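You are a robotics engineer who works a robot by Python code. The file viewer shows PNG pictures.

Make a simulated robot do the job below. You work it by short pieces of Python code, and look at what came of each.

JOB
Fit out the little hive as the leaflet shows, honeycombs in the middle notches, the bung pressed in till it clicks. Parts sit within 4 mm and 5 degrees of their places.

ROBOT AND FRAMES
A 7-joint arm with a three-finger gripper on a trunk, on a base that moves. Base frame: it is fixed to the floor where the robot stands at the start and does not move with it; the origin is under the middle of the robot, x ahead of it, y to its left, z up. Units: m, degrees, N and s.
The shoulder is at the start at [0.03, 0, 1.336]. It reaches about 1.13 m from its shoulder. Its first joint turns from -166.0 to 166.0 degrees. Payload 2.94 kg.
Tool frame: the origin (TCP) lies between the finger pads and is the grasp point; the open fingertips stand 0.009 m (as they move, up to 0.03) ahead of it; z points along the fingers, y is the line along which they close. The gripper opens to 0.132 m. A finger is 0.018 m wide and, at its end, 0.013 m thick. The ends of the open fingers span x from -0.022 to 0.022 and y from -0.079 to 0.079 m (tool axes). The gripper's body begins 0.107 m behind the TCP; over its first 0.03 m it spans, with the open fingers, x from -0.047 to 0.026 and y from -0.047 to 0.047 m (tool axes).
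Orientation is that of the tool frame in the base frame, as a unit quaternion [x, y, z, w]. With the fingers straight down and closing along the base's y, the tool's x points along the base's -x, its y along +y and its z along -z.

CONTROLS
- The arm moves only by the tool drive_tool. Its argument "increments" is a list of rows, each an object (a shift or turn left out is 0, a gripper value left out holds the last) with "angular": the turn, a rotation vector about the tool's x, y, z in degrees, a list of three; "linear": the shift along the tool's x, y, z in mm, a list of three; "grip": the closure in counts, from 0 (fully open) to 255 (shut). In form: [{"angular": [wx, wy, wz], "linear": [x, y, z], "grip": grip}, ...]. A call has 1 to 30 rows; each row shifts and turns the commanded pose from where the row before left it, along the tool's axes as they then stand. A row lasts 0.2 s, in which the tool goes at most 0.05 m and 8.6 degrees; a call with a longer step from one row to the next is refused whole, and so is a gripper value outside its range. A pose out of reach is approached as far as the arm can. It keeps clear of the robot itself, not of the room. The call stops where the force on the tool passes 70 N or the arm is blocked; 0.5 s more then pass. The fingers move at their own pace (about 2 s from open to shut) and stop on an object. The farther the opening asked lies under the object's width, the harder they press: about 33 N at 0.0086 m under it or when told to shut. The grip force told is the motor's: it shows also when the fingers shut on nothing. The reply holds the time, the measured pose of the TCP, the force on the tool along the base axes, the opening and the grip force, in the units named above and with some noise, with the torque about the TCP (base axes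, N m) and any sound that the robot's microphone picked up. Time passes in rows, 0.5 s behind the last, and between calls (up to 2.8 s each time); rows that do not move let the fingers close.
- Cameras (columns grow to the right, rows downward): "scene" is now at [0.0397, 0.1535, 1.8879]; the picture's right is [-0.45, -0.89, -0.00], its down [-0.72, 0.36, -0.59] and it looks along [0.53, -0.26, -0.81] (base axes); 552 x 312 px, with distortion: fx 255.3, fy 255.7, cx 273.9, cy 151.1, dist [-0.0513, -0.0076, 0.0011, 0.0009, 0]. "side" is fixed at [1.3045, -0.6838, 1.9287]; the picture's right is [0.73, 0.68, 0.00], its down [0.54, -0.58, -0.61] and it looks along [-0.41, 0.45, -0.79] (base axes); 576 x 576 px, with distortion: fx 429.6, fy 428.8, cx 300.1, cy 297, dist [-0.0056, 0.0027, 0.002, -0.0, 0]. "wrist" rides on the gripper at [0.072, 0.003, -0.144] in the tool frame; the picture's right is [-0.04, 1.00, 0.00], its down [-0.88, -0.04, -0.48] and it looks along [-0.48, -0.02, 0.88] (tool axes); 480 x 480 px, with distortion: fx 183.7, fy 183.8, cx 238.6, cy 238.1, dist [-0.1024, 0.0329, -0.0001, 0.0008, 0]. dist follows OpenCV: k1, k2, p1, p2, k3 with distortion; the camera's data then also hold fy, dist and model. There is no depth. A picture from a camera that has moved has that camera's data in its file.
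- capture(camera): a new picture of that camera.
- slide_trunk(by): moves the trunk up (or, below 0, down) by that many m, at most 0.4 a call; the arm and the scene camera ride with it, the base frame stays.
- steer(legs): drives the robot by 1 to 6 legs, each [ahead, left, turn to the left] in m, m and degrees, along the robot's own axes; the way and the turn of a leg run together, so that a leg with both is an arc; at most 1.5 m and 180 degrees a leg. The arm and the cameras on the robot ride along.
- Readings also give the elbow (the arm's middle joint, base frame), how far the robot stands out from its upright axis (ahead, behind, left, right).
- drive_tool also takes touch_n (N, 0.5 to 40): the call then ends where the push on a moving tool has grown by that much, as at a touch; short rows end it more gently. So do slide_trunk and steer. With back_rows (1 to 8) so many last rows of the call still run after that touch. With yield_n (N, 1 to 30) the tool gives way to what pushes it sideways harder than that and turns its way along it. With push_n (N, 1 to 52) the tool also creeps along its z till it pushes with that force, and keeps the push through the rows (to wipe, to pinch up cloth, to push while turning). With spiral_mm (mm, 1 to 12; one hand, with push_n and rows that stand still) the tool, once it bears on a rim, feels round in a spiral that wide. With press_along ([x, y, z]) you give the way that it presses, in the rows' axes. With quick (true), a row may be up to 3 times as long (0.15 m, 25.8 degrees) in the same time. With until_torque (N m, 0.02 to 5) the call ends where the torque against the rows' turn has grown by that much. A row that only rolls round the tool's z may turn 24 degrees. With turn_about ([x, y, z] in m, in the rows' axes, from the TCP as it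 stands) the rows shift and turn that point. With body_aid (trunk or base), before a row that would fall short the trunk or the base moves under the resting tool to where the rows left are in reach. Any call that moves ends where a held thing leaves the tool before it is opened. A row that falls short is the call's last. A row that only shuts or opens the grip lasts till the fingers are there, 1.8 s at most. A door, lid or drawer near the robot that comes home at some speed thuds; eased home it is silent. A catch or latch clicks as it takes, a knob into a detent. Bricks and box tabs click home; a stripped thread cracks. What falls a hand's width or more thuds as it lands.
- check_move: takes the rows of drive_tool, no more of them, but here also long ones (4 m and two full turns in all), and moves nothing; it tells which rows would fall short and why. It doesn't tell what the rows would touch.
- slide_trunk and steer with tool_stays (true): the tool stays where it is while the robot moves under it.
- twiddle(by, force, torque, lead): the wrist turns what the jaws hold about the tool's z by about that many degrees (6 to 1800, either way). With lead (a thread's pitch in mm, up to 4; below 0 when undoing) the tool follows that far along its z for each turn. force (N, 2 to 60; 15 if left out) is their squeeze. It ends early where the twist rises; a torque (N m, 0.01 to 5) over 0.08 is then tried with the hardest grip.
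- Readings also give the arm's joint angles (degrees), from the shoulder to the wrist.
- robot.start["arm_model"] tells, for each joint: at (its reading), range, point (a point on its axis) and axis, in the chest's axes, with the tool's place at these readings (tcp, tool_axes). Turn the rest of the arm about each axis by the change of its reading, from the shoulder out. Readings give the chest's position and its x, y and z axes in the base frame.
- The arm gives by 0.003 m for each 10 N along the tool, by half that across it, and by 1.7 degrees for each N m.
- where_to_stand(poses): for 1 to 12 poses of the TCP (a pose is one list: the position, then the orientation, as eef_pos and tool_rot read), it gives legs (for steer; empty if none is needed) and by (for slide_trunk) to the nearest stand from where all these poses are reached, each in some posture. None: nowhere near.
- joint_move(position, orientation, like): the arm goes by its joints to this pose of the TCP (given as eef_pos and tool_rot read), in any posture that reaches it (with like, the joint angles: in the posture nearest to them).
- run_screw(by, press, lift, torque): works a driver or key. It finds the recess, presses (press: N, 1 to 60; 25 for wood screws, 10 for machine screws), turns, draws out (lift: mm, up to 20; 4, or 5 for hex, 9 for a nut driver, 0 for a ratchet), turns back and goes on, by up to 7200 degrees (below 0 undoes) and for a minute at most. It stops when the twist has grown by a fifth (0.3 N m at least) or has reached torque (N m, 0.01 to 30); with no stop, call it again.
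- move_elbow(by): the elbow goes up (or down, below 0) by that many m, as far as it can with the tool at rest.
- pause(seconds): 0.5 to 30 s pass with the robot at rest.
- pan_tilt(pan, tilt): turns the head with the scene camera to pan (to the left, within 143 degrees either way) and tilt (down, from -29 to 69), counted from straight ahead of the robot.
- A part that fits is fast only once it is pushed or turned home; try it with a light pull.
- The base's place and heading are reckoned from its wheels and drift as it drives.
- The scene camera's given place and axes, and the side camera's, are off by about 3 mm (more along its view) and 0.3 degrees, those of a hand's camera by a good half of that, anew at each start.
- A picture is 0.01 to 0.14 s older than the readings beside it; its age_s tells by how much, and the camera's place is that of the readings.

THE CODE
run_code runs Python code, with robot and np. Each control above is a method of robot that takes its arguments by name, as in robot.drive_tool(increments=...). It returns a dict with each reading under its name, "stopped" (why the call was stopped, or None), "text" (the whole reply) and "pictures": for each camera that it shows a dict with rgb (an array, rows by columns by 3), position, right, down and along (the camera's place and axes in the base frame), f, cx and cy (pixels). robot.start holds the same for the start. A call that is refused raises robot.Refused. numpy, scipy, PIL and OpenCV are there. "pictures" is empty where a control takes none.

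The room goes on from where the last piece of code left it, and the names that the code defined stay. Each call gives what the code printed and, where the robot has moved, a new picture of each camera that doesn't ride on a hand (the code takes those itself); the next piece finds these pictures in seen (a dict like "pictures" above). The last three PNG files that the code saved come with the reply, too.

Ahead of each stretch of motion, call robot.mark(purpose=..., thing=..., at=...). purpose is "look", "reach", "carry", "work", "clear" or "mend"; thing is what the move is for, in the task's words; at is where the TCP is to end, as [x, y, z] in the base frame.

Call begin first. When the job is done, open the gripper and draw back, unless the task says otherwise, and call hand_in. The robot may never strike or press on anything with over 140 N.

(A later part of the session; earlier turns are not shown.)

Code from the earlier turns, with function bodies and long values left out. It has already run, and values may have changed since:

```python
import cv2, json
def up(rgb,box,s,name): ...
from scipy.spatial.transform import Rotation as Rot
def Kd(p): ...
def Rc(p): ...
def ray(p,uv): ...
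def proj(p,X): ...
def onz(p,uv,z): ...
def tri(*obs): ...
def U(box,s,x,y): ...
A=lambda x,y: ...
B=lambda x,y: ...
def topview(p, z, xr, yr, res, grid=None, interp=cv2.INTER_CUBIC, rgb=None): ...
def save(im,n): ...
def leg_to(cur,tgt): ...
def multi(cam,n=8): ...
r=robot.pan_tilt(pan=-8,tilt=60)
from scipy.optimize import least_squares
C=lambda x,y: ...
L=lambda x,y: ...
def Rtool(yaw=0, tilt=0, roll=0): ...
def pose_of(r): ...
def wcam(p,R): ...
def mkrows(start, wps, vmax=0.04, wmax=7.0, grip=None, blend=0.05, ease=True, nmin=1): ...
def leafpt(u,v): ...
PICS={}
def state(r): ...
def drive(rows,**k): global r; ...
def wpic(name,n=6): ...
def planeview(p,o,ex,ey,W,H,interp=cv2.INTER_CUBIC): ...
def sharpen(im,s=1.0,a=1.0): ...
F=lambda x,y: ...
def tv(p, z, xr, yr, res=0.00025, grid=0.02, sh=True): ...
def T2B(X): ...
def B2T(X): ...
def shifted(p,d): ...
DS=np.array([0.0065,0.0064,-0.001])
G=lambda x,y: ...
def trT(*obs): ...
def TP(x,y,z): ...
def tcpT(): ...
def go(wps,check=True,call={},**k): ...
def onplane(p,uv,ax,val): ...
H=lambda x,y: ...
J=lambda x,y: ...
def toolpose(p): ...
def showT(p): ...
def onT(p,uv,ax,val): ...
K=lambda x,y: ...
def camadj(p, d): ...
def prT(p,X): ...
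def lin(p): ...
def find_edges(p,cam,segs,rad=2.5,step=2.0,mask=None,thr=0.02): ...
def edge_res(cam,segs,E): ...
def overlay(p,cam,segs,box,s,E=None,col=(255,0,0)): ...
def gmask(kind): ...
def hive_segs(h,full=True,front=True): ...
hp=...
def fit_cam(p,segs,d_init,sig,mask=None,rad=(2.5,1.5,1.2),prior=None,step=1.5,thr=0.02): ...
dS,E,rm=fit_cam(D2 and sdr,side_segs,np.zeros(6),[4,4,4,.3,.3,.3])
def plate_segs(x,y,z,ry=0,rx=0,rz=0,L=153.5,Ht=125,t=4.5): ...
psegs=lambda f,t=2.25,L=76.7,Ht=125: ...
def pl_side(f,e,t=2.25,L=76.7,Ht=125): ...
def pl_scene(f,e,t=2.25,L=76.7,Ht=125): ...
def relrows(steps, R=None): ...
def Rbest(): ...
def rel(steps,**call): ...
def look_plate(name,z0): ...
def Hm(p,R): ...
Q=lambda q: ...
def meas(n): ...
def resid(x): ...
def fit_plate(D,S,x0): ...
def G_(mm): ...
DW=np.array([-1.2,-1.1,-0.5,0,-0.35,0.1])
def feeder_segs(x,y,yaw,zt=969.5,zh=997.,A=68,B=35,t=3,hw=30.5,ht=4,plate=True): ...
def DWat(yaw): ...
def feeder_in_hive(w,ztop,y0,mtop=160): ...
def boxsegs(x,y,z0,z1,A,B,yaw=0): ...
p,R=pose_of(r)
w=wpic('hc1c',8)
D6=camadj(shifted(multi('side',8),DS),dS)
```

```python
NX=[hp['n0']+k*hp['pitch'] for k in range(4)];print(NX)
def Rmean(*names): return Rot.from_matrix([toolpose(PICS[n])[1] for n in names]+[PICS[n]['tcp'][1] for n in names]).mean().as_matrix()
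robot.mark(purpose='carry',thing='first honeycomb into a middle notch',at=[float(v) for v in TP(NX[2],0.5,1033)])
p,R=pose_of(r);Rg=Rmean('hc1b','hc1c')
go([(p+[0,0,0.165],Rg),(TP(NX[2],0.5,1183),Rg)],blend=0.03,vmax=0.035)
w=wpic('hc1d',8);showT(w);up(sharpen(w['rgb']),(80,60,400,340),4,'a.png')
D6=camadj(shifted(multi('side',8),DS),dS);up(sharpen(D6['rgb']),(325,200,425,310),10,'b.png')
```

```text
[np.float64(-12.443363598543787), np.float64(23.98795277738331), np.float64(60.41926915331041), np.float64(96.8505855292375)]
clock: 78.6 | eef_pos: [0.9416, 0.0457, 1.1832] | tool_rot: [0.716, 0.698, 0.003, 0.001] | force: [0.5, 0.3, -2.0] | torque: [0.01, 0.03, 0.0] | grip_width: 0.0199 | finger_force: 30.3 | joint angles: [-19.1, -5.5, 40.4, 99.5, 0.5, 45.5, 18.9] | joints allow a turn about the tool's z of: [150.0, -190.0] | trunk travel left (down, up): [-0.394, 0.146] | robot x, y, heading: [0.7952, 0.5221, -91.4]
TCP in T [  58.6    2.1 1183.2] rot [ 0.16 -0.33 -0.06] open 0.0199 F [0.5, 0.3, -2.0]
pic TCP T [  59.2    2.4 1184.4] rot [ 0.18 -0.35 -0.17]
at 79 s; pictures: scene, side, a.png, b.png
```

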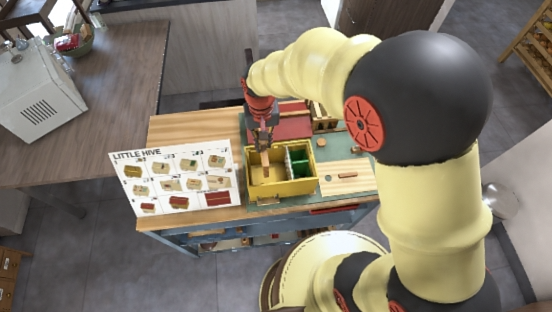

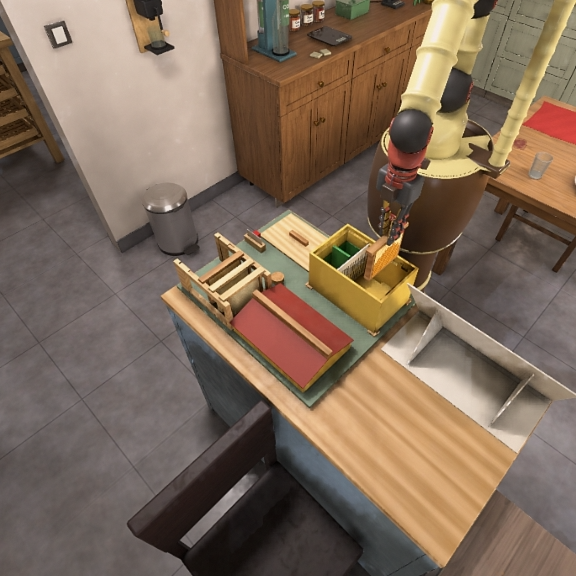

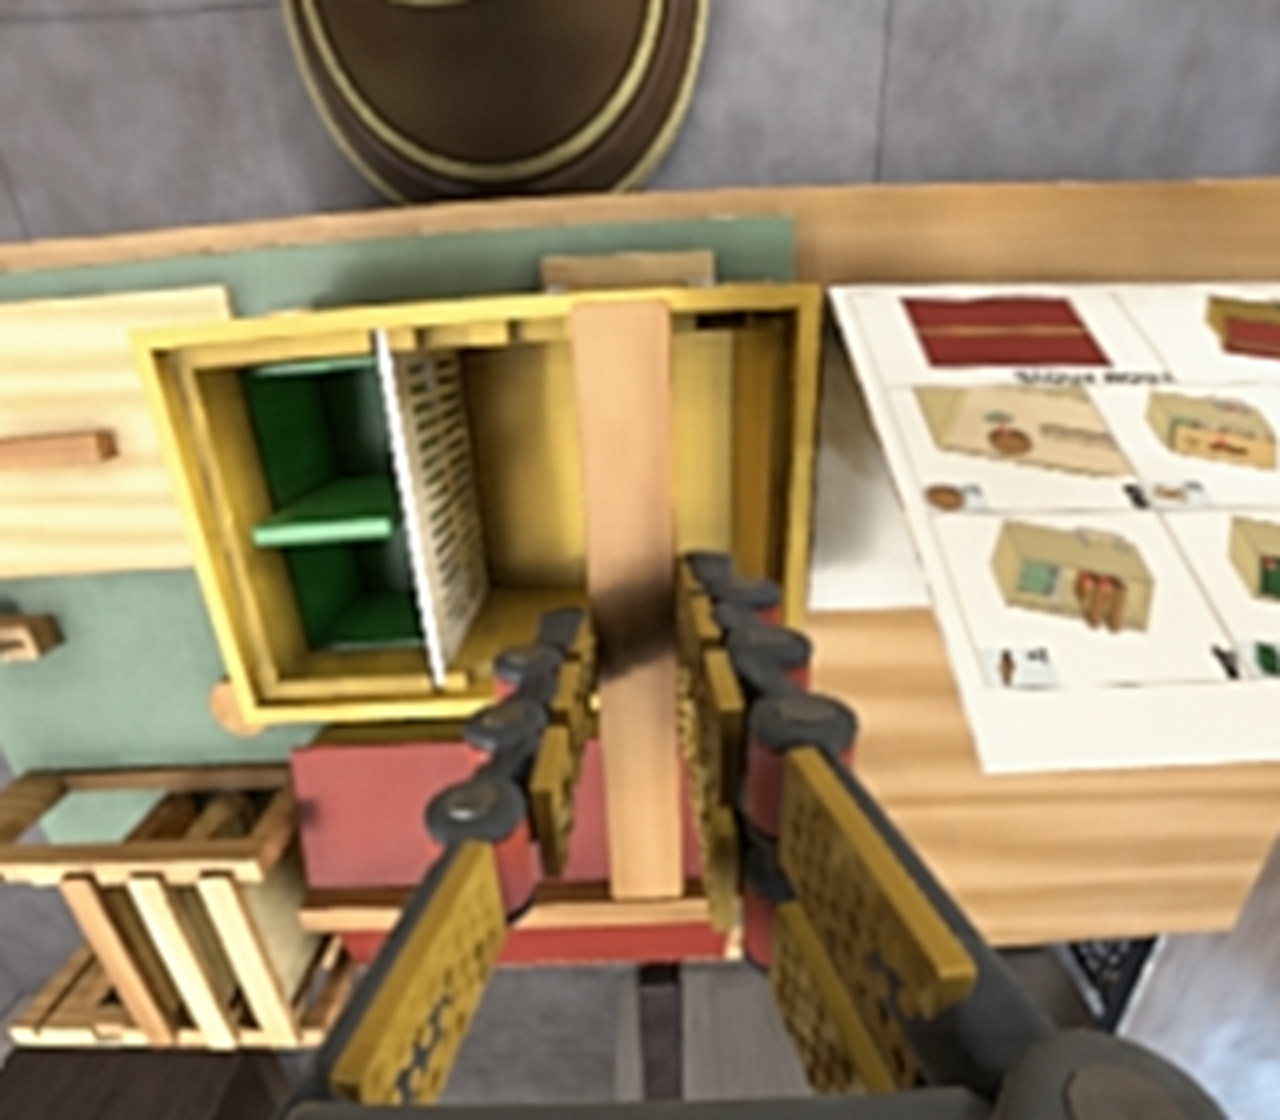

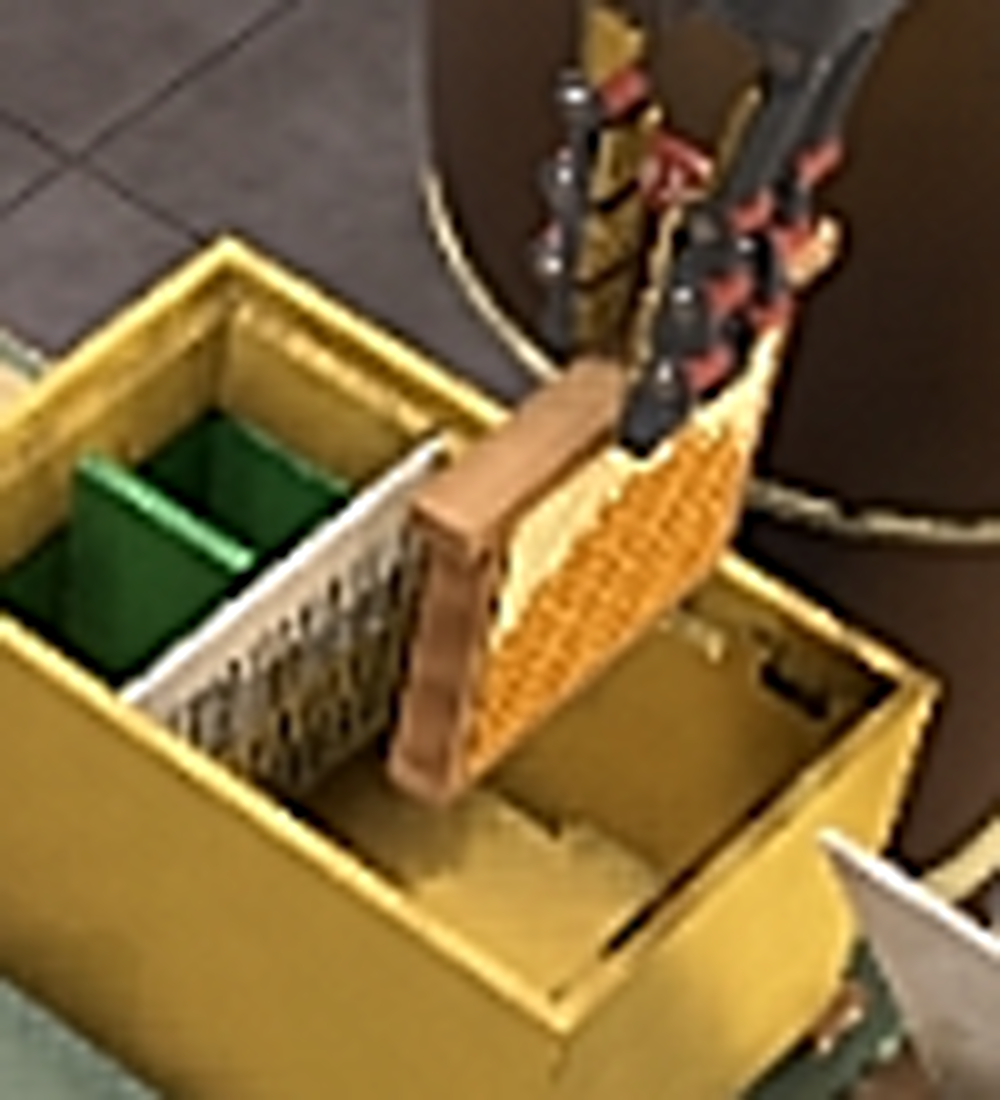

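```python
def bar_segs(x,y,z,yaw=0,pitch=0,W=10,L=76.8,gap=True):
    R=Rot.from_euler('zx',[yaw,pitch],degrees=True).as_matrix();f=lambda u,v,h=0:np.array([x,y,z])+R@[u,v,h]
    S=[]
    for e in(1,-1):
        S+=[(f(e*W,L-3),f(e*W,34)),(f(e*W,-L+3),f(e*W,-50))] if gap else [(f(e*W,L-3),f(e*W,-L+3))]
        S+=[(f(-W+3,e*L),f(W-3,e*L))]
    return S
def held_mask(half=14):
    m=np.zeros((480,480),np.uint8);m[330:]=1
    cv2.fillPoly(m,[np.array([[212,208],[250,193],[272,195],[300,235],[345,330],[150,335],[183,250]])],1)
    m[128:215,237-half-2:237+half+2]=1
    return m
def rim_segs(h=None):
    h=h or hp
    return [s_ for s_ in hive_segs(h) if s_[0][2]>1010 ]
def bar_in_hive(w,dz=163.5,fn='a.png',show=True):
    d,E,rm=fit_cam(w,rim_segs(),[-2.0,-1.0,-0.3,0,-0.38,0.12],[1.5,1.5,1,.1,.1,.15],mask=held_mask());wc=camadj(w,d)
    c=B2T(wc['position'])*1000
    x=np.array([c[0]-1.5,c[1]-72,c[2]-dz,0,0,10,76.8]);z0=x[2]
    for ra in(3,1.5,1.2):
        E2=find_edges(w,wc,bar_segs(*x),rad=ra,step=1.2)
        x=least_squares(lambda x:np.r_[edge_res(wc,bar_segs(*x),E2)/0.3,(x[2]-z0)/2,x[4]/0.5,(x[5]-10)/.3,(x[6]-76.8)/.2],x,loss='soft_l1').x
    print('cam fit',d,round(rm,2),'cam',c,'\nbar x,y,z,yaw,pitch,W,L',x)
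    if show: save(overlay(w,wc,rim_segs()+bar_segs(*x),(60,90,400,310),4,np.r_[E,E2]),fn)
    return x,wc
x,wc=bar_in_hive(w)
N=lambda x,y:U((325,200),10,x,y)
for uv in[(478,528),(445,800),(725,565),(835,225),(495,548)]: print(onT(D6,N(*uv),0,x[0]+10))
```

```text
cam fit [-2.5443 -2.7832  0.7899  0.2402 -0.3816  0.1448] 0.29 cam [  59.3752   70.8516 1329.5899] 
bar x,y,z,yaw,pitch,W,L [  58.2774    3.4562 1165.4577    0.1255   -2.8699    9.6757   76.7997]
[  68.3  -68.9 1159.4]
[  68.3  -60.  1047.8]
[  68.3   65.7 1043.6]
[  68.3   78.9 1162.8]
[  68.3  -59.1 1144.9]
at 79 s; pictures: a.png
```

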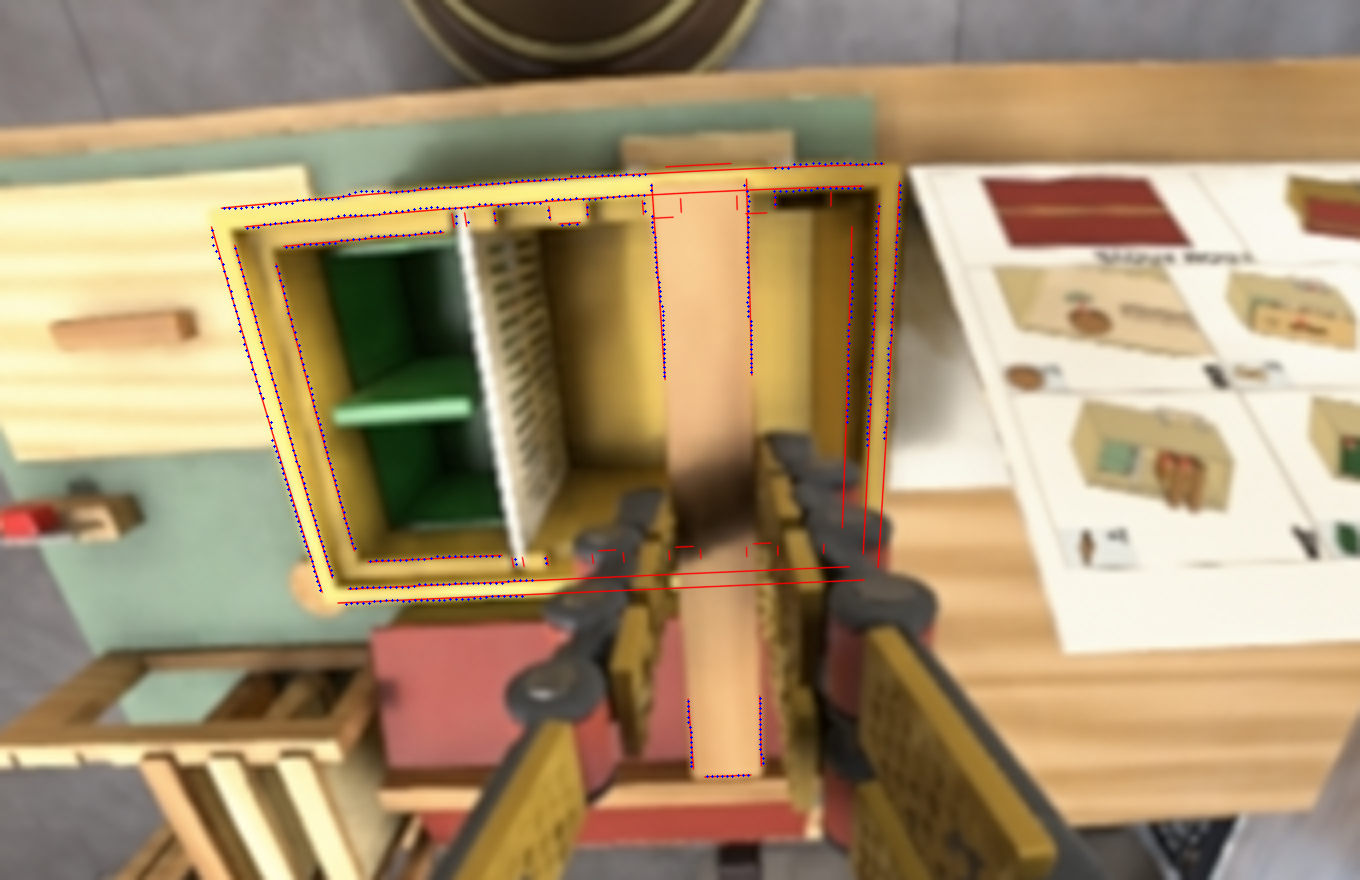

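```python
def fit_bar(w,wc,dz,pitch=0.,L0=76.8,sz=2,y0=None):
    c=B2T(wc['position'])*1000
    x=np.array([c[0]-1.5,c[1]-71.5 if y0 is None else y0,c[2]-dz,0,pitch,9.8,L0]);z0=x[2]
    for ra in(2.2,1.5,1.2):
        E2=find_edges(w,wc,bar_segs(*x),rad=ra,step=1.2,thr=0.012)
        wt=np.where(np.isin(E2[:,0],[2,5]),2.,1.)
        x=least_squares(lambda x:np.r_[wt*edge_res(wc,bar_segs(*x),E2)/0.3,(x[2]-z0)/sz,(x[4]-pitch)/0.01,(x[5]-10)/.3,(x[6]-L0)/.05],x,loss='soft_l1').x
    print('bar x,y,z,yaw,pitch,W,L',x,'dz',round(c[2]-x[2],1),'ends',[(E2[:,0]==k).sum() for k in(2,5)])
    return x,E2
def bar_in_hive(w,dz=163.5,fn='a.png',show=True,pitch=0.):
    d,E,rm=fit_cam(w,rim_segs(),[-2.0,-1.0,-0.3,0,-0.38,0.12],[1.5,1.5,1,.1,.1,.15],mask=held_mask());wc=camadj(w,d)
    print('cam fit',d,round(rm,2),'cam',B2T(wc['position'])*1000)
    x,E2=fit_bar(w,wc,dz,pitch)
    if show: save(overlay(w,wc,rim_segs()+bar_segs(*x),(60,90,400,310),4,np.r_[E,E2]),fn)
    return x,wc
for n in('hc1b','hc1c'): fit_bar(PICS[n],camadj(PICS[n],DW),163.5)
x,wc=bar_in_hive(w)
```

```text
bar x,y,z,yaw,pitch,W,L [-339.9662 -278.1837 1005.6833   -0.1244   -0.0003    9.6319   76.8031] dz 159.4 ends [np.int64(14), np.int64(9)]
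bar x,y,z,yaw,pitch,W,L [-338.5312 -279.5742 1003.8512   -0.047     0.0001    9.7905   76.8027] dz 160.8 ends [np.int64(14), np.int64(9)]
cam fit [-2.5443 -2.7832  0.7899  0.2402 -0.3816  0.1448] 0.29 cam [  59.3752   70.8516 1329.5899]
bar x,y,z,yaw,pitch,W,L [  58.3135    0.3566 1165.7539    0.1032   -0.0006    9.521    76.8004] dz 163.8 ends [np.int64(13), np.int64(9)]
at 79 s; pictures: a.png
```

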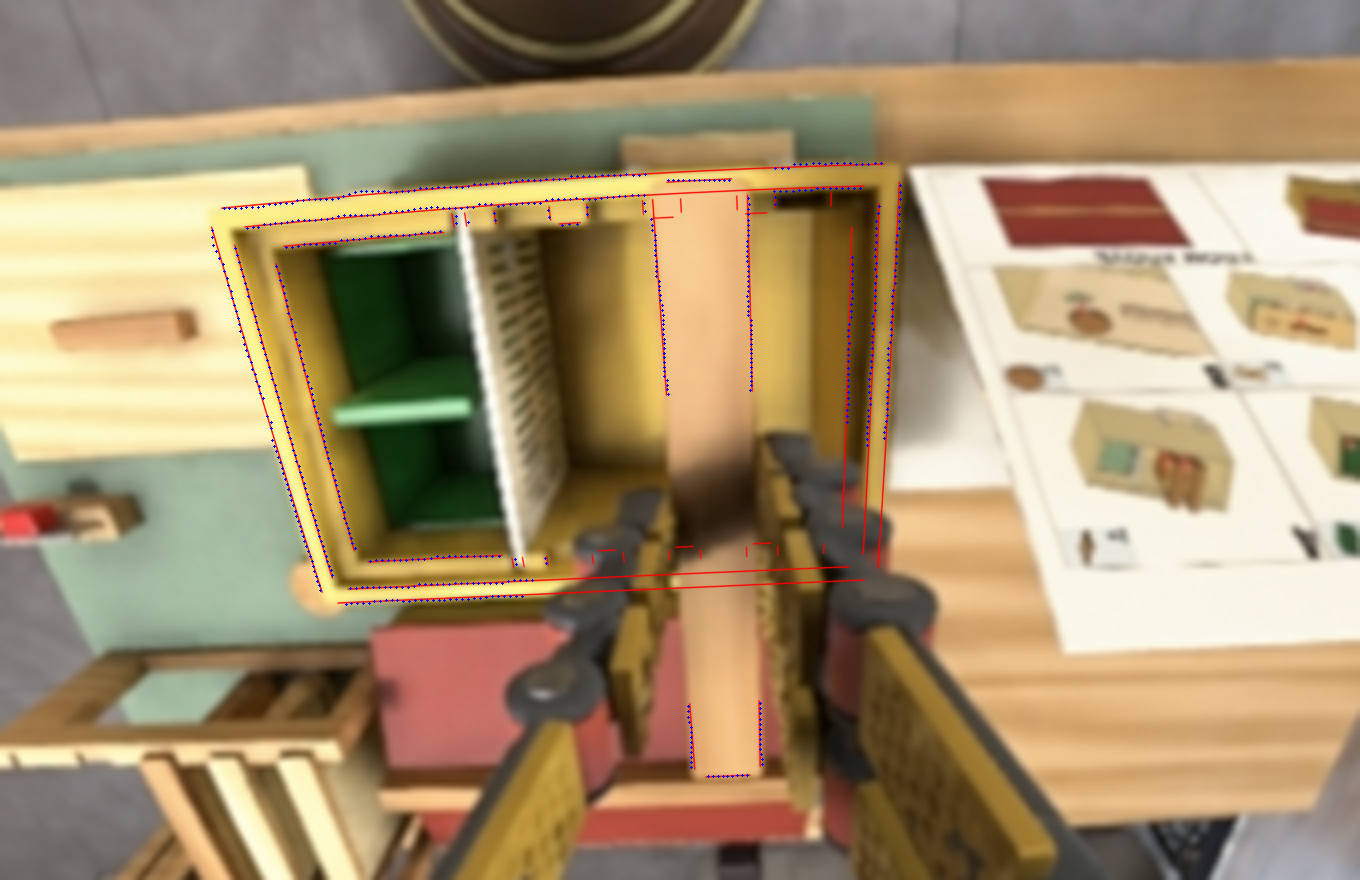

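```python
rel([([1.0,0.7,-8],[0,0.2,0],1),([0.5,0.3,-16],None,1),([0,0,-80],None,4),([0,0,-13],None,1),([0,0,-5],None,1)])
w=wpic('hc1e',8);showT(w);x,wc=bar_in_hive(w)
```

```text
clock: 80.7 | eef_pos: [0.9442, 0.0458, 1.06] | tool_rot: [0.716, 0.698, 0.002, 0.0] | force: [0.0, 0.6, -1.5] | torque: [0.0, -0.01, 0.03] | grip_width: 0.0199 | finger_force: 29.9 | joint angles: [-19.5, 3.5, 47.6, 97.5, 0.6, 31.3, 19.1] | joints allow a turn about the tool's z of: [150.0, -190.0] | trunk travel left (down, up): [-0.394, 0.146] | robot x, y, heading: [0.7952, 0.5221, -91.4]
TCP in T [  61.2    2.3 1060. ] rot [ 0.16 -0.16 -0.06] open 0.0199 F [0.0, 0.6, -1.5]
pic TCP T [  59.8    3.  1060.4] rot [ 0.24 -0.29 -0.12]
cam fit [-0.4725 -0.9412 -0.1468  0.0332 -0.4254  0.0615] 0.26 cam [  62.1345   73.2106 1204.6532]
bar x,y,z,yaw,pitch,W,L [  61.3775    2.1148 1041.9439   -0.1149   -0.0001    9.6965   76.8017] dz 162.7 ends [np.int64(14), np.int64(9)]
at 81 s; pictures: scene, side, a.png
```

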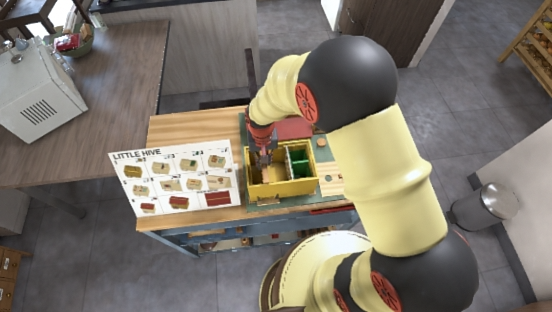

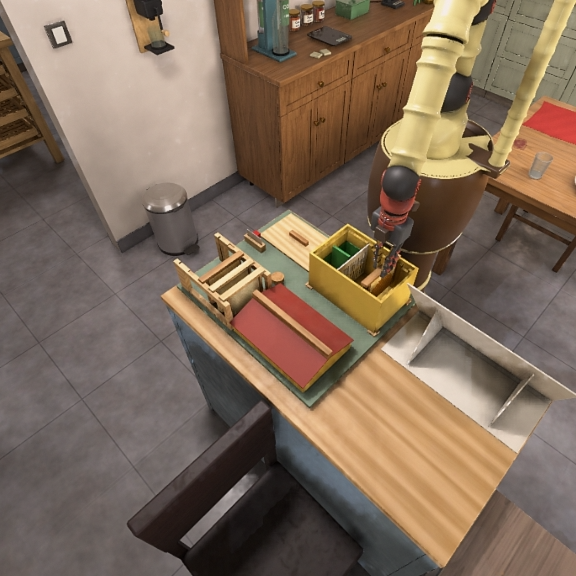

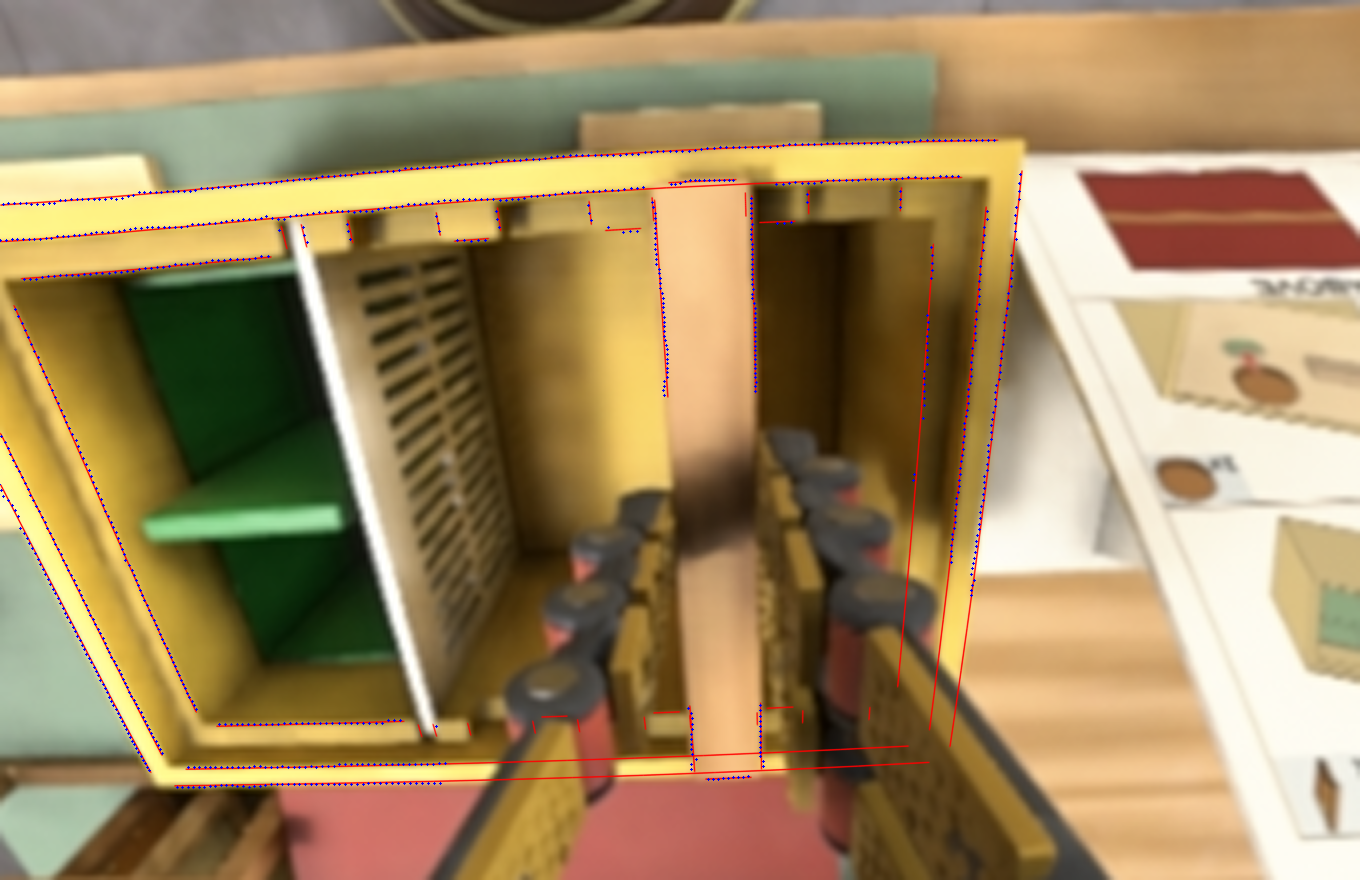

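```python
rel([([-0.9,-1.6,-1.5],None,1),([0,0,-6],None,3),([0,0,-8],None,2),([0,0,-18],None,10)],touch_n=3)
w=wpic('hc1f',8);showT(w);x,wc=bar_in_hive(w)
```

```text
clock: 84.1 | eef_pos: [0.9427, 0.0437, 1.0333] | tool_rot: [0.716, 0.698, 0.003, 0.001] | force: [0.3, -0.2, -0.7] | torque: [0.04, 0.01, 0.0] | grip_width: 0.0199 | finger_force: 29.8 | joint angles: [-19.2, 6.2, 48.8, 96.1, 0.7, 28.7, 18.7] | joints allow a turn about the tool's z of: [150.0, -190.0] | trunk travel left (down, up): [-0.394, 0.146] | robot x, y, heading: [0.7952, 0.5221, -91.4] | stopped in row 15: the force on the tool changed by as much as was asked; the commanded pose now lies on the row's line, as far along as the tool got
TCP in T [  59.7    0.2 1033.3] rot [ 0.16 -0.33 -0.06] open 0.0199 F [0.3, -0.2, -0.7]
pic TCP T [  59.6    0.2 1033.8] rot [ 0.22 -0.31 -0.11]
cam fit [-0.7795 -0.9333  0.0801  0.0734 -0.3536  0.0764] 0.25 cam [  61.4961   70.4095 1178.2801]
bar x,y,z,yaw,pitch,W,L [  60.5802   -0.5112 1015.2069   -0.2507   -0.0002    9.7092   76.8012] dz 163.1 ends [np.int64(14), np.int64(9)]
at 84 s; pictures: scene, side, a.png
```

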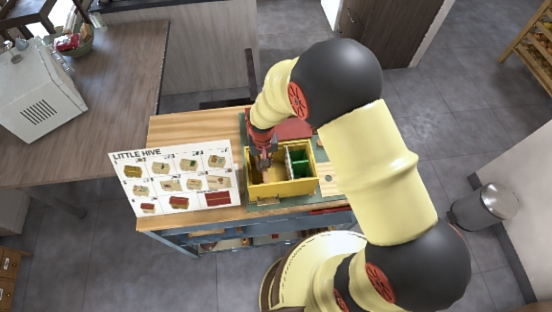

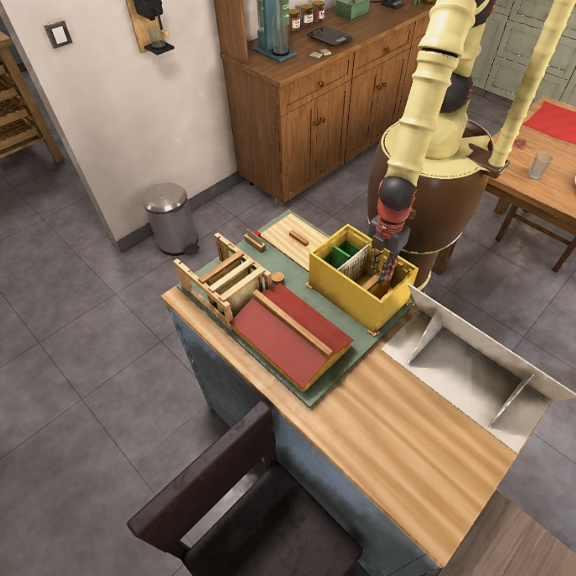

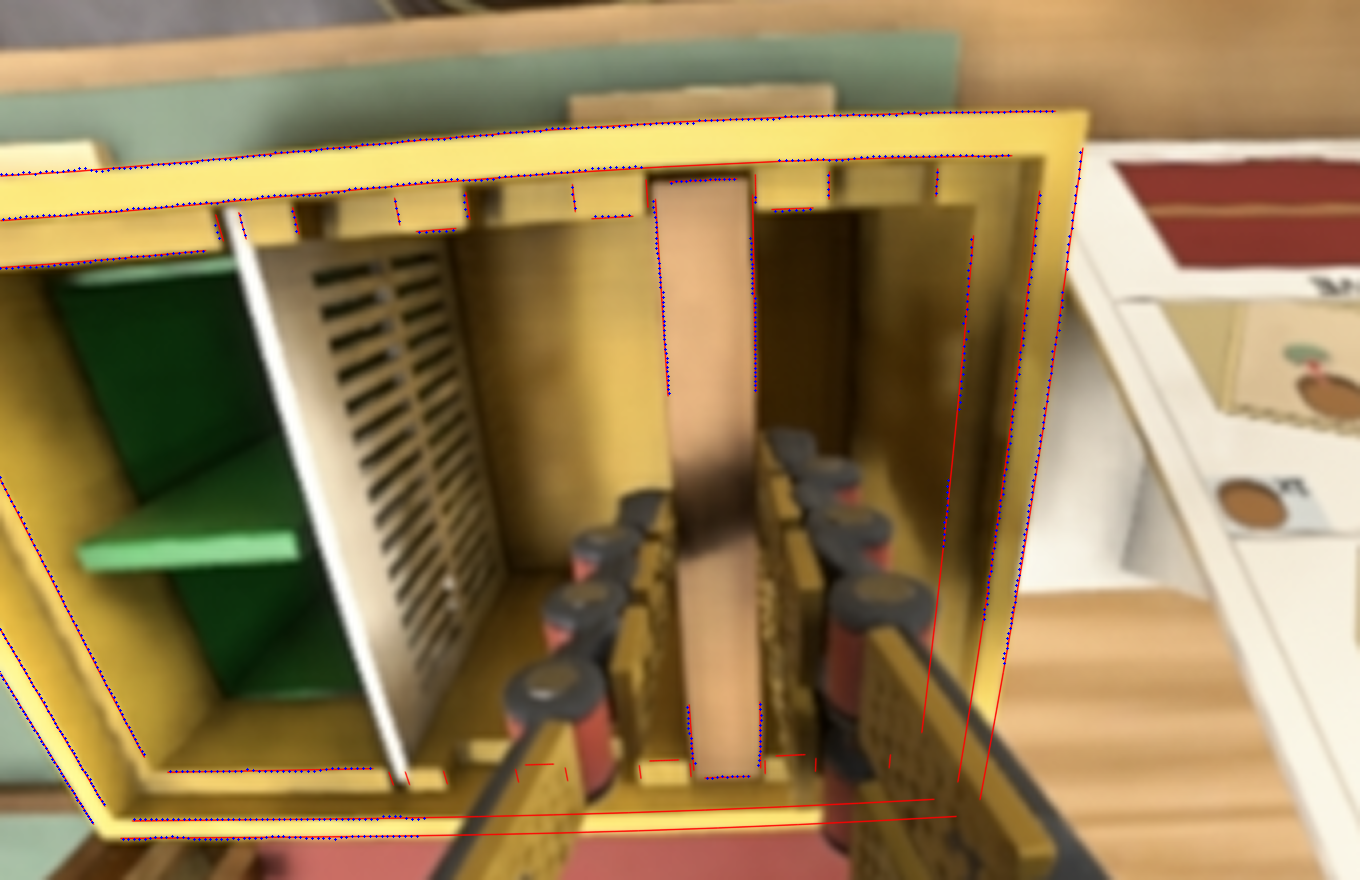

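```python
robot.mark(purpose='clear',thing='first honeycomb',at=[float(v) for v in TP(60,0,1090)])
drive([{'grip':G_(32)}])
w=wpic('hc1g',6);bar_in_hive(w,show=False)
robot.mark(purpose='reach',thing='second honeycomb',at=[float(v) for v in TP(-293,-279,1020)])
p,R=pose_of(r)
go([(p+[0,0,0.06],R),(TP(-292,-279,1052),Rtool(0))],blend=0.02)
w=wpic('hc2a',8);showT(w);up(sharpen(w['rgb']),(120,60,400,340),4,'a.png')
x,E2=fit_bar(w,camadj(w,DW),B2T(w['position'])[2]*1000-1002.5)
save(overlay(w,camadj(w,DW),bar_segs(*x),(160,110,340,300),6,E2),'a.png')
```

```text
clock: 85.0 | eef_pos: [0.9416, 0.0444, 1.0331] | tool_rot: [0.716, 0.698, 0.003, 0.0] | force: [0.5, 1.3, 0.1] | mean force: [0.05, -0.06, -0.31] | torque: [0.01, -0.03, 0.01] | grip_width: 0.0322 | finger_force: 0.0 | joint angles: [-19.2, 6.3, 48.9, 96.1, 0.7, 28.8, 18.8] | joints allow a turn about the tool's z of: [150.0, -190.0] | trunk travel left (down, up): [-0.394, 0.146] | robot x, y, heading: [0.7952, 0.5221, -91.4]
cam fit [-1.0194 -0.6846  0.4009  0.0533 -0.3955  0.0726] 0.27 cam [  60.7465   71.0458 1178.4009]
bar x,y,z,yaw,pitch,W,L [  59.8527    0.0446 1015.162    -0.2554   -0.0004    9.6794   76.8011] dz 163.2 ends [np.int64(13), np.int64(9)]
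clock: 89.2 | eef_pos: [0.5839, -0.2282, 1.0542] | tool_rot: [0.716, 0.698, -0.001, -0.001] | force: [0.8, -0.9, -0.2] | torque: [0.01, 0.01, 0.02] | grip_width: 0.0322 | finger_force: 0.1 | joint angles: [15.2, 43.4, 27.3, 53.8, 0.0, 55.1, -15.0] | joints allow a turn about the tool's z of: [180.0, -150.0] | trunk travel left (down, up): [-0.394, 0.146] | robot x, y, heading: [0.7952, 0.5221, -91.4]
TCP in T [-292.3 -280.4 1054.2] rot [ 0.    0.16 -0.06] open 0.0322 F [0.8, -0.9, -0.2]
pic TCP T [-293.6 -279.  1053.8] rot [ 0.07  0.14 -0.13]
bar x,y,z,yaw,pitch,W,L [-294.3599 -279.9766 1003.9542   -0.1489   -0.0002    9.8006   76.8028] dz 193.5 ends [np.int64(12), np.int64(8)]
at 89 s; pictures: scene, side, a.png
```

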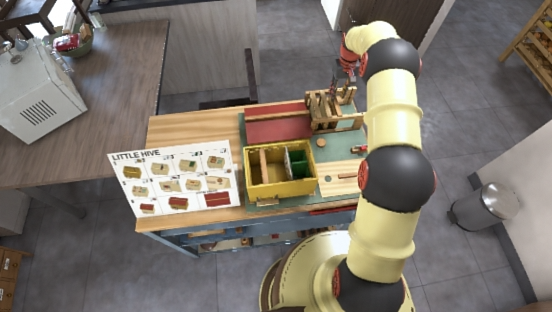

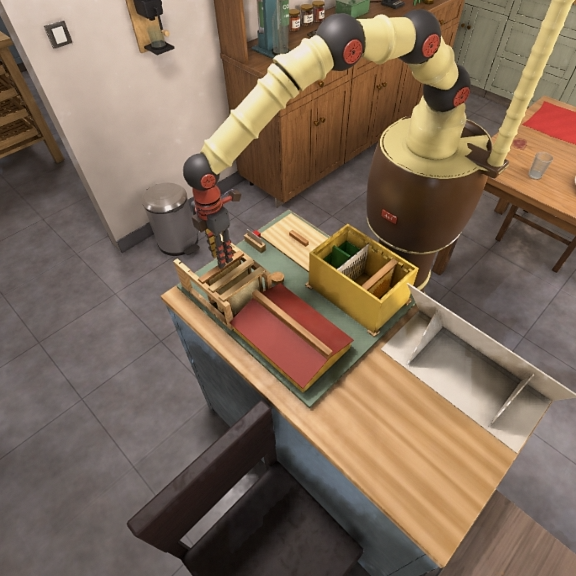

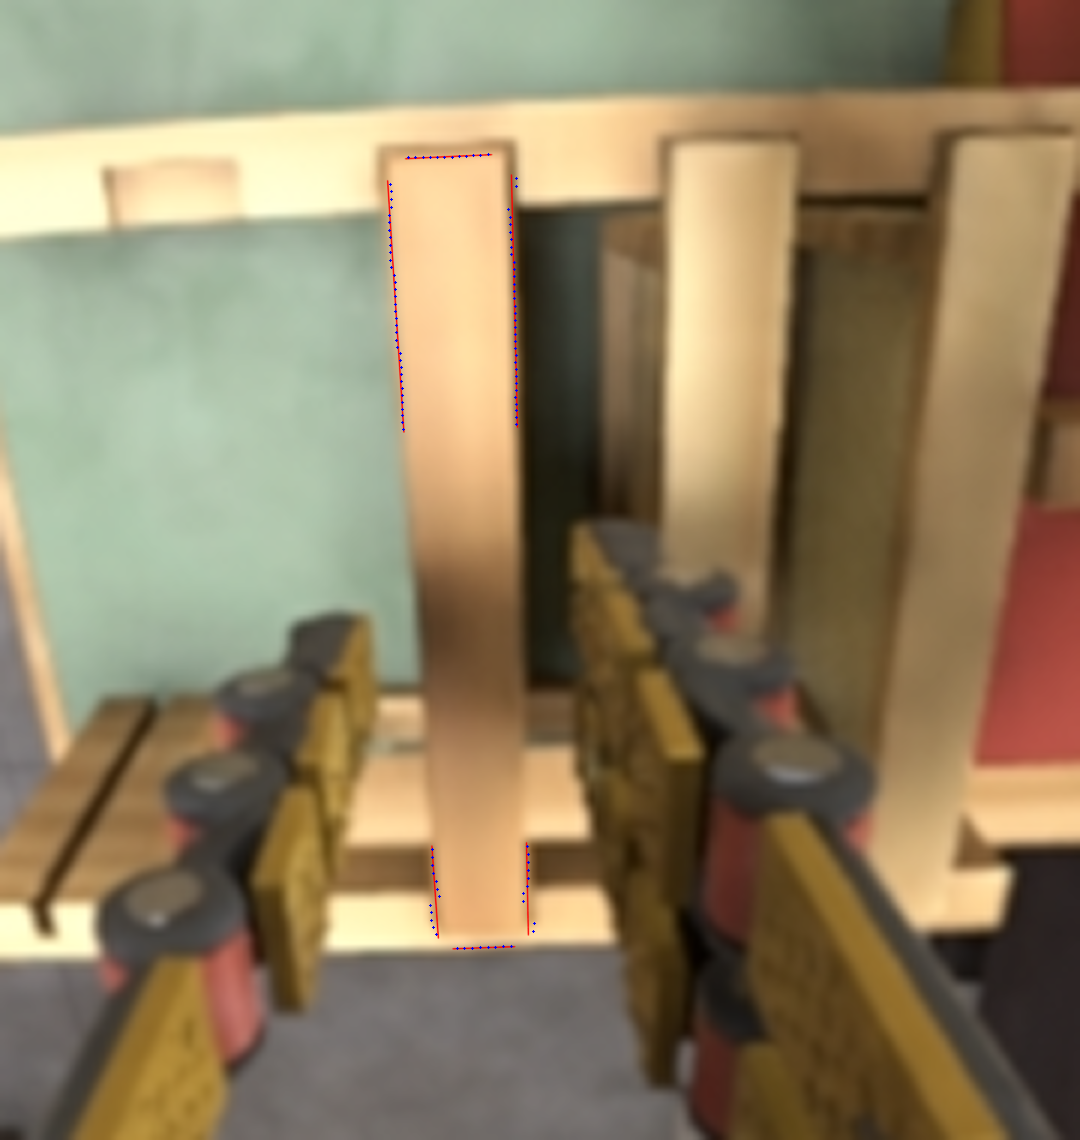

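```python
rel([([-1.2,0,-20],None,2),([0,0,-13.5],None,2)])
w=wpic('hc2b',6);showT(w);x,_=fit_bar(w,camadj(w,DW),162)
off=x[0]-B2T(toolpose(w)[0])[0]*1000-0.57;print('offset',off);assert abs(off)<2
drive([{'grip':G_(10)}]);tcpT();assert 0.018<r['grip_width']<0.022
w=wpic('hc2c',6);showT(w);fit_bar(w,camadj(w,DW),162)
robot.mark(purpose='carry',thing='second honeycomb into a middle notch',at=[float(v) for v in TP(NX[1],0.5,1033)])
p,R=pose_of(r);Rg=Rmean('hc2b','hc2c')
go([(p+[0,0,0.165],Rg),(TP(NX[1]+0.5,0,1185),Rg),(TP(NX[1]+0.5,0,1165),Rg)],blend=[0.03,0.015],vmax=0.035)
w=wpic('hc2d',8);showT(w);x,wc=bar_in_hive(w)
D6=camadj(shifted(multi('side',8),DS),dS);up(sharpen(D6['rgb']),(325,200,425,310),10,'b.png')
```

```text
clock: 90.4 | eef_pos: [0.5838, -0.2268, 1.0203] | tool_rot: [0.716, 0.698, -0.001, -0.001] | force: [-0.4, 0.9, -1.1] | torque: [0.01, 0.02, -0.01] | grip_width: 0.0322 | finger_force: 0.0 | joint angles: [15.1, 45.6, 28.0, 53.2, 0.0, 52.8, -14.9] | joints allow a turn about the tool's z of: [180.0, -150.0] | trunk travel left (down, up): [-0.394, 0.146] | robot x, y, heading: [0.7952, 0.5221, -91.4]
TCP in T [-292.5 -279.  1020.3] rot [ 0.    0.16 -0.06] open 0.0322 F [-0.4, 0.9, -1.1]
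pic TCP T [-292.7 -279.1 1021.2] rot [ 0.2   0.08 -0.09]
bar x,y,z,yaw,pitch,W,L [-293.9697 -280.251  1001.9747    0.0171   -0.0002   10.3965   76.7978] dz 163.1 ends [np.int64(15), np.int64(10)]
offset -1.8663936016183196
clock: 91.3 | eef_pos: [0.5848, -0.2268, 1.0228] | tool_rot: [0.716, 0.698, -0.002, 0.0] | force: [-1.4, 1.1, -0.4] | mean force: [-1.01, 0.43, -0.07] | torque: [0.03, 0.07, 0.05] | grip_width: 0.0199 | finger_force: 32.3 | joint angles: [15.1, 45.5, 28.1, 53.3, 0.0, 52.5, -15.0] | joints allow a turn about the tool's z of: [180.0, -150.0] | trunk travel left (down, up): [-0.394, 0.146] | robot x, y, heading: [0.7952, 0.5221, -91.4]
TCP in T [-291.5 -279.  1022.8] rot [-0.16  0.16 -0.06] open 0.0199 F [-1.4, 1.1, -0.4]
pic TCP T [-292.5 -277.8 1020.3] rot [-0.09  0.09 -0.09]
bar x,y,z,yaw,pitch,W,L [-292.0031 -277.4034 1003.282    -0.0113   -0.0001    9.6587   76.8023] dz 160.5 ends [np.int64(14), np.int64(9)]
clock: 96.4 | eef_pos: [0.9061, 0.0436, 1.1637] | tool_rot: [0.717, 0.697, -0.002, 0.0] | force: [-0.1, -1.1, -1.1] | torque: [0.01, 0.01, -0.02] | grip_width: 0.0199 | finger_force: 32.5 | joint angles: [-15.0, -4.7, 40.5, 101.5, -0.1, 42.4, 15.3] | joints allow a turn about the tool's z of: [150.0, -180.0] | trunk travel left (down, up): [-0.394, 0.146] | robot x, y, heading: [0.7952, 0.5221, -91.4]
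TCP in T [  23.1   -0.8 1163.7] rot [-0.16  0.16 -0.22] open 0.0199 F [-0.1, -1.1, -1.1]
pic TCP T [  22.     0.3 1163.9] rot [-0.14  0.1  -0.04]
cam fit [-1.7957 -2.68    1.5908  0.0147 -0.5275  0.0417] 0.23 cam [  23.8419   69.7681 1309.3908]
bar x,y,z,yaw,pitch,W,L [  21.9277   -1.8786 1146.8911    0.1259   -0.0002    9.8283   76.8017] dz 162.5 ends [np.int64(14), np.int64(9)]
at 96 s; pictures: scene, side, a.png, b.png
```

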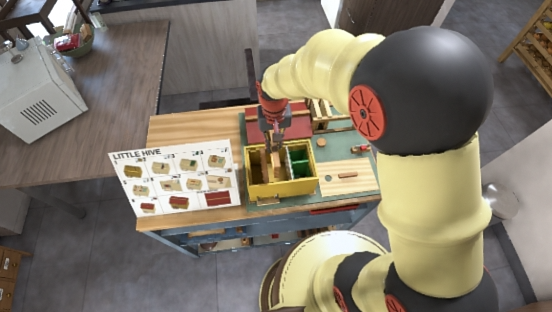

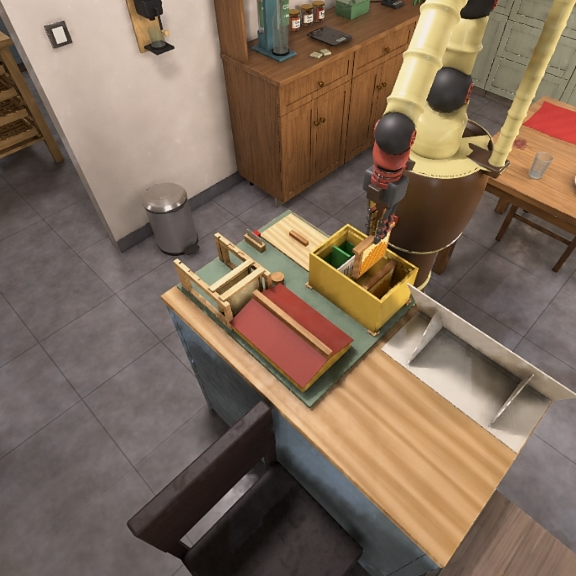

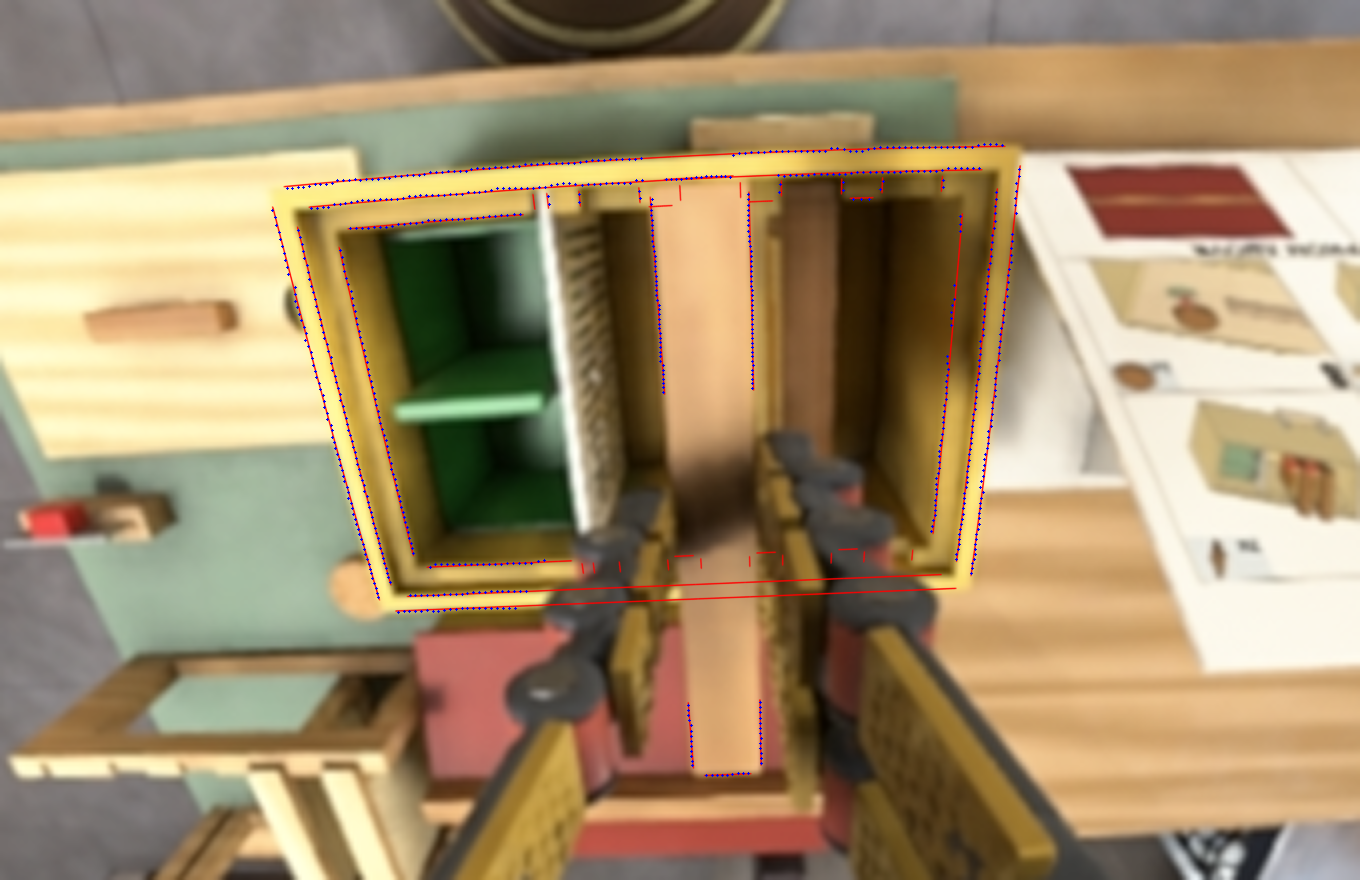

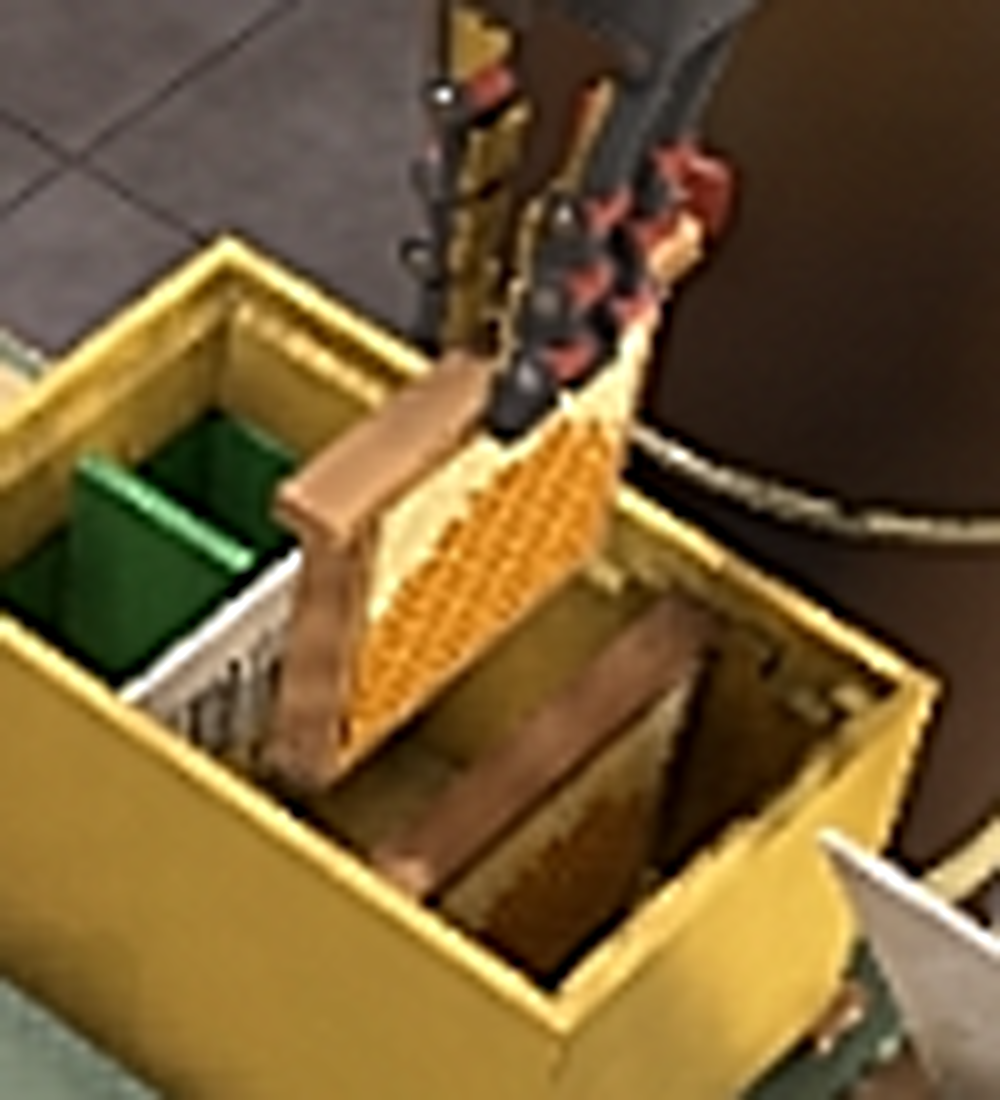

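```python
rel([([0.5,0.7,-8],[0.1,-0.1,0],1),([0.3,0.4,-16],None,1),([0,0,-62],None,3),([0,0,-13],None,1),([0,0,-5],None,1)])
w=wpic('hc2e',8);showT(w);x,wc=bar_in_hive(w)
```

```text
clock: 98.3 | eef_pos: [0.9057, 0.0454, 1.0597] | tool_rot: [0.716, 0.698, -0.002, 0.0] | force: [1.0, 0.0, -1.3] | torque: [-0.03, 0.01, -0.02] | grip_width: 0.0199 | finger_force: 32.9 | joint angles: [-15.2, 3.0, 46.9, 99.7, -0.3, 29.9, 15.6] | joints allow a turn about the tool's z of: [150.0, -180.0] | trunk travel left (down, up): [-0.394, 0.146] | robot x, y, heading: [0.7952, 0.5221, -91.4]
TCP in T [  22.7    1.  1059.7] rot [-0.16  0.16 -0.06] open 0.0199 F [1.0, 0.0, -1.3]
pic TCP T [  23.6    2.4 1059.2] rot [-0.16  0.1  -0.15]
cam fit [-1.8915 -1.7234 -0.3389 -0.015  -0.3564  0.12  ] 0.25 cam [  25.4943   72.8679 1202.7611]
bar x,y,z,yaw,pitch,W,L [  23.2545    0.1398 1039.0554   -0.0519    0.0003   10.073    76.7995] dz 163.7 ends [np.int64(14), np.int64(9)]
at 98 s; pictures: scene, side, a.png
```

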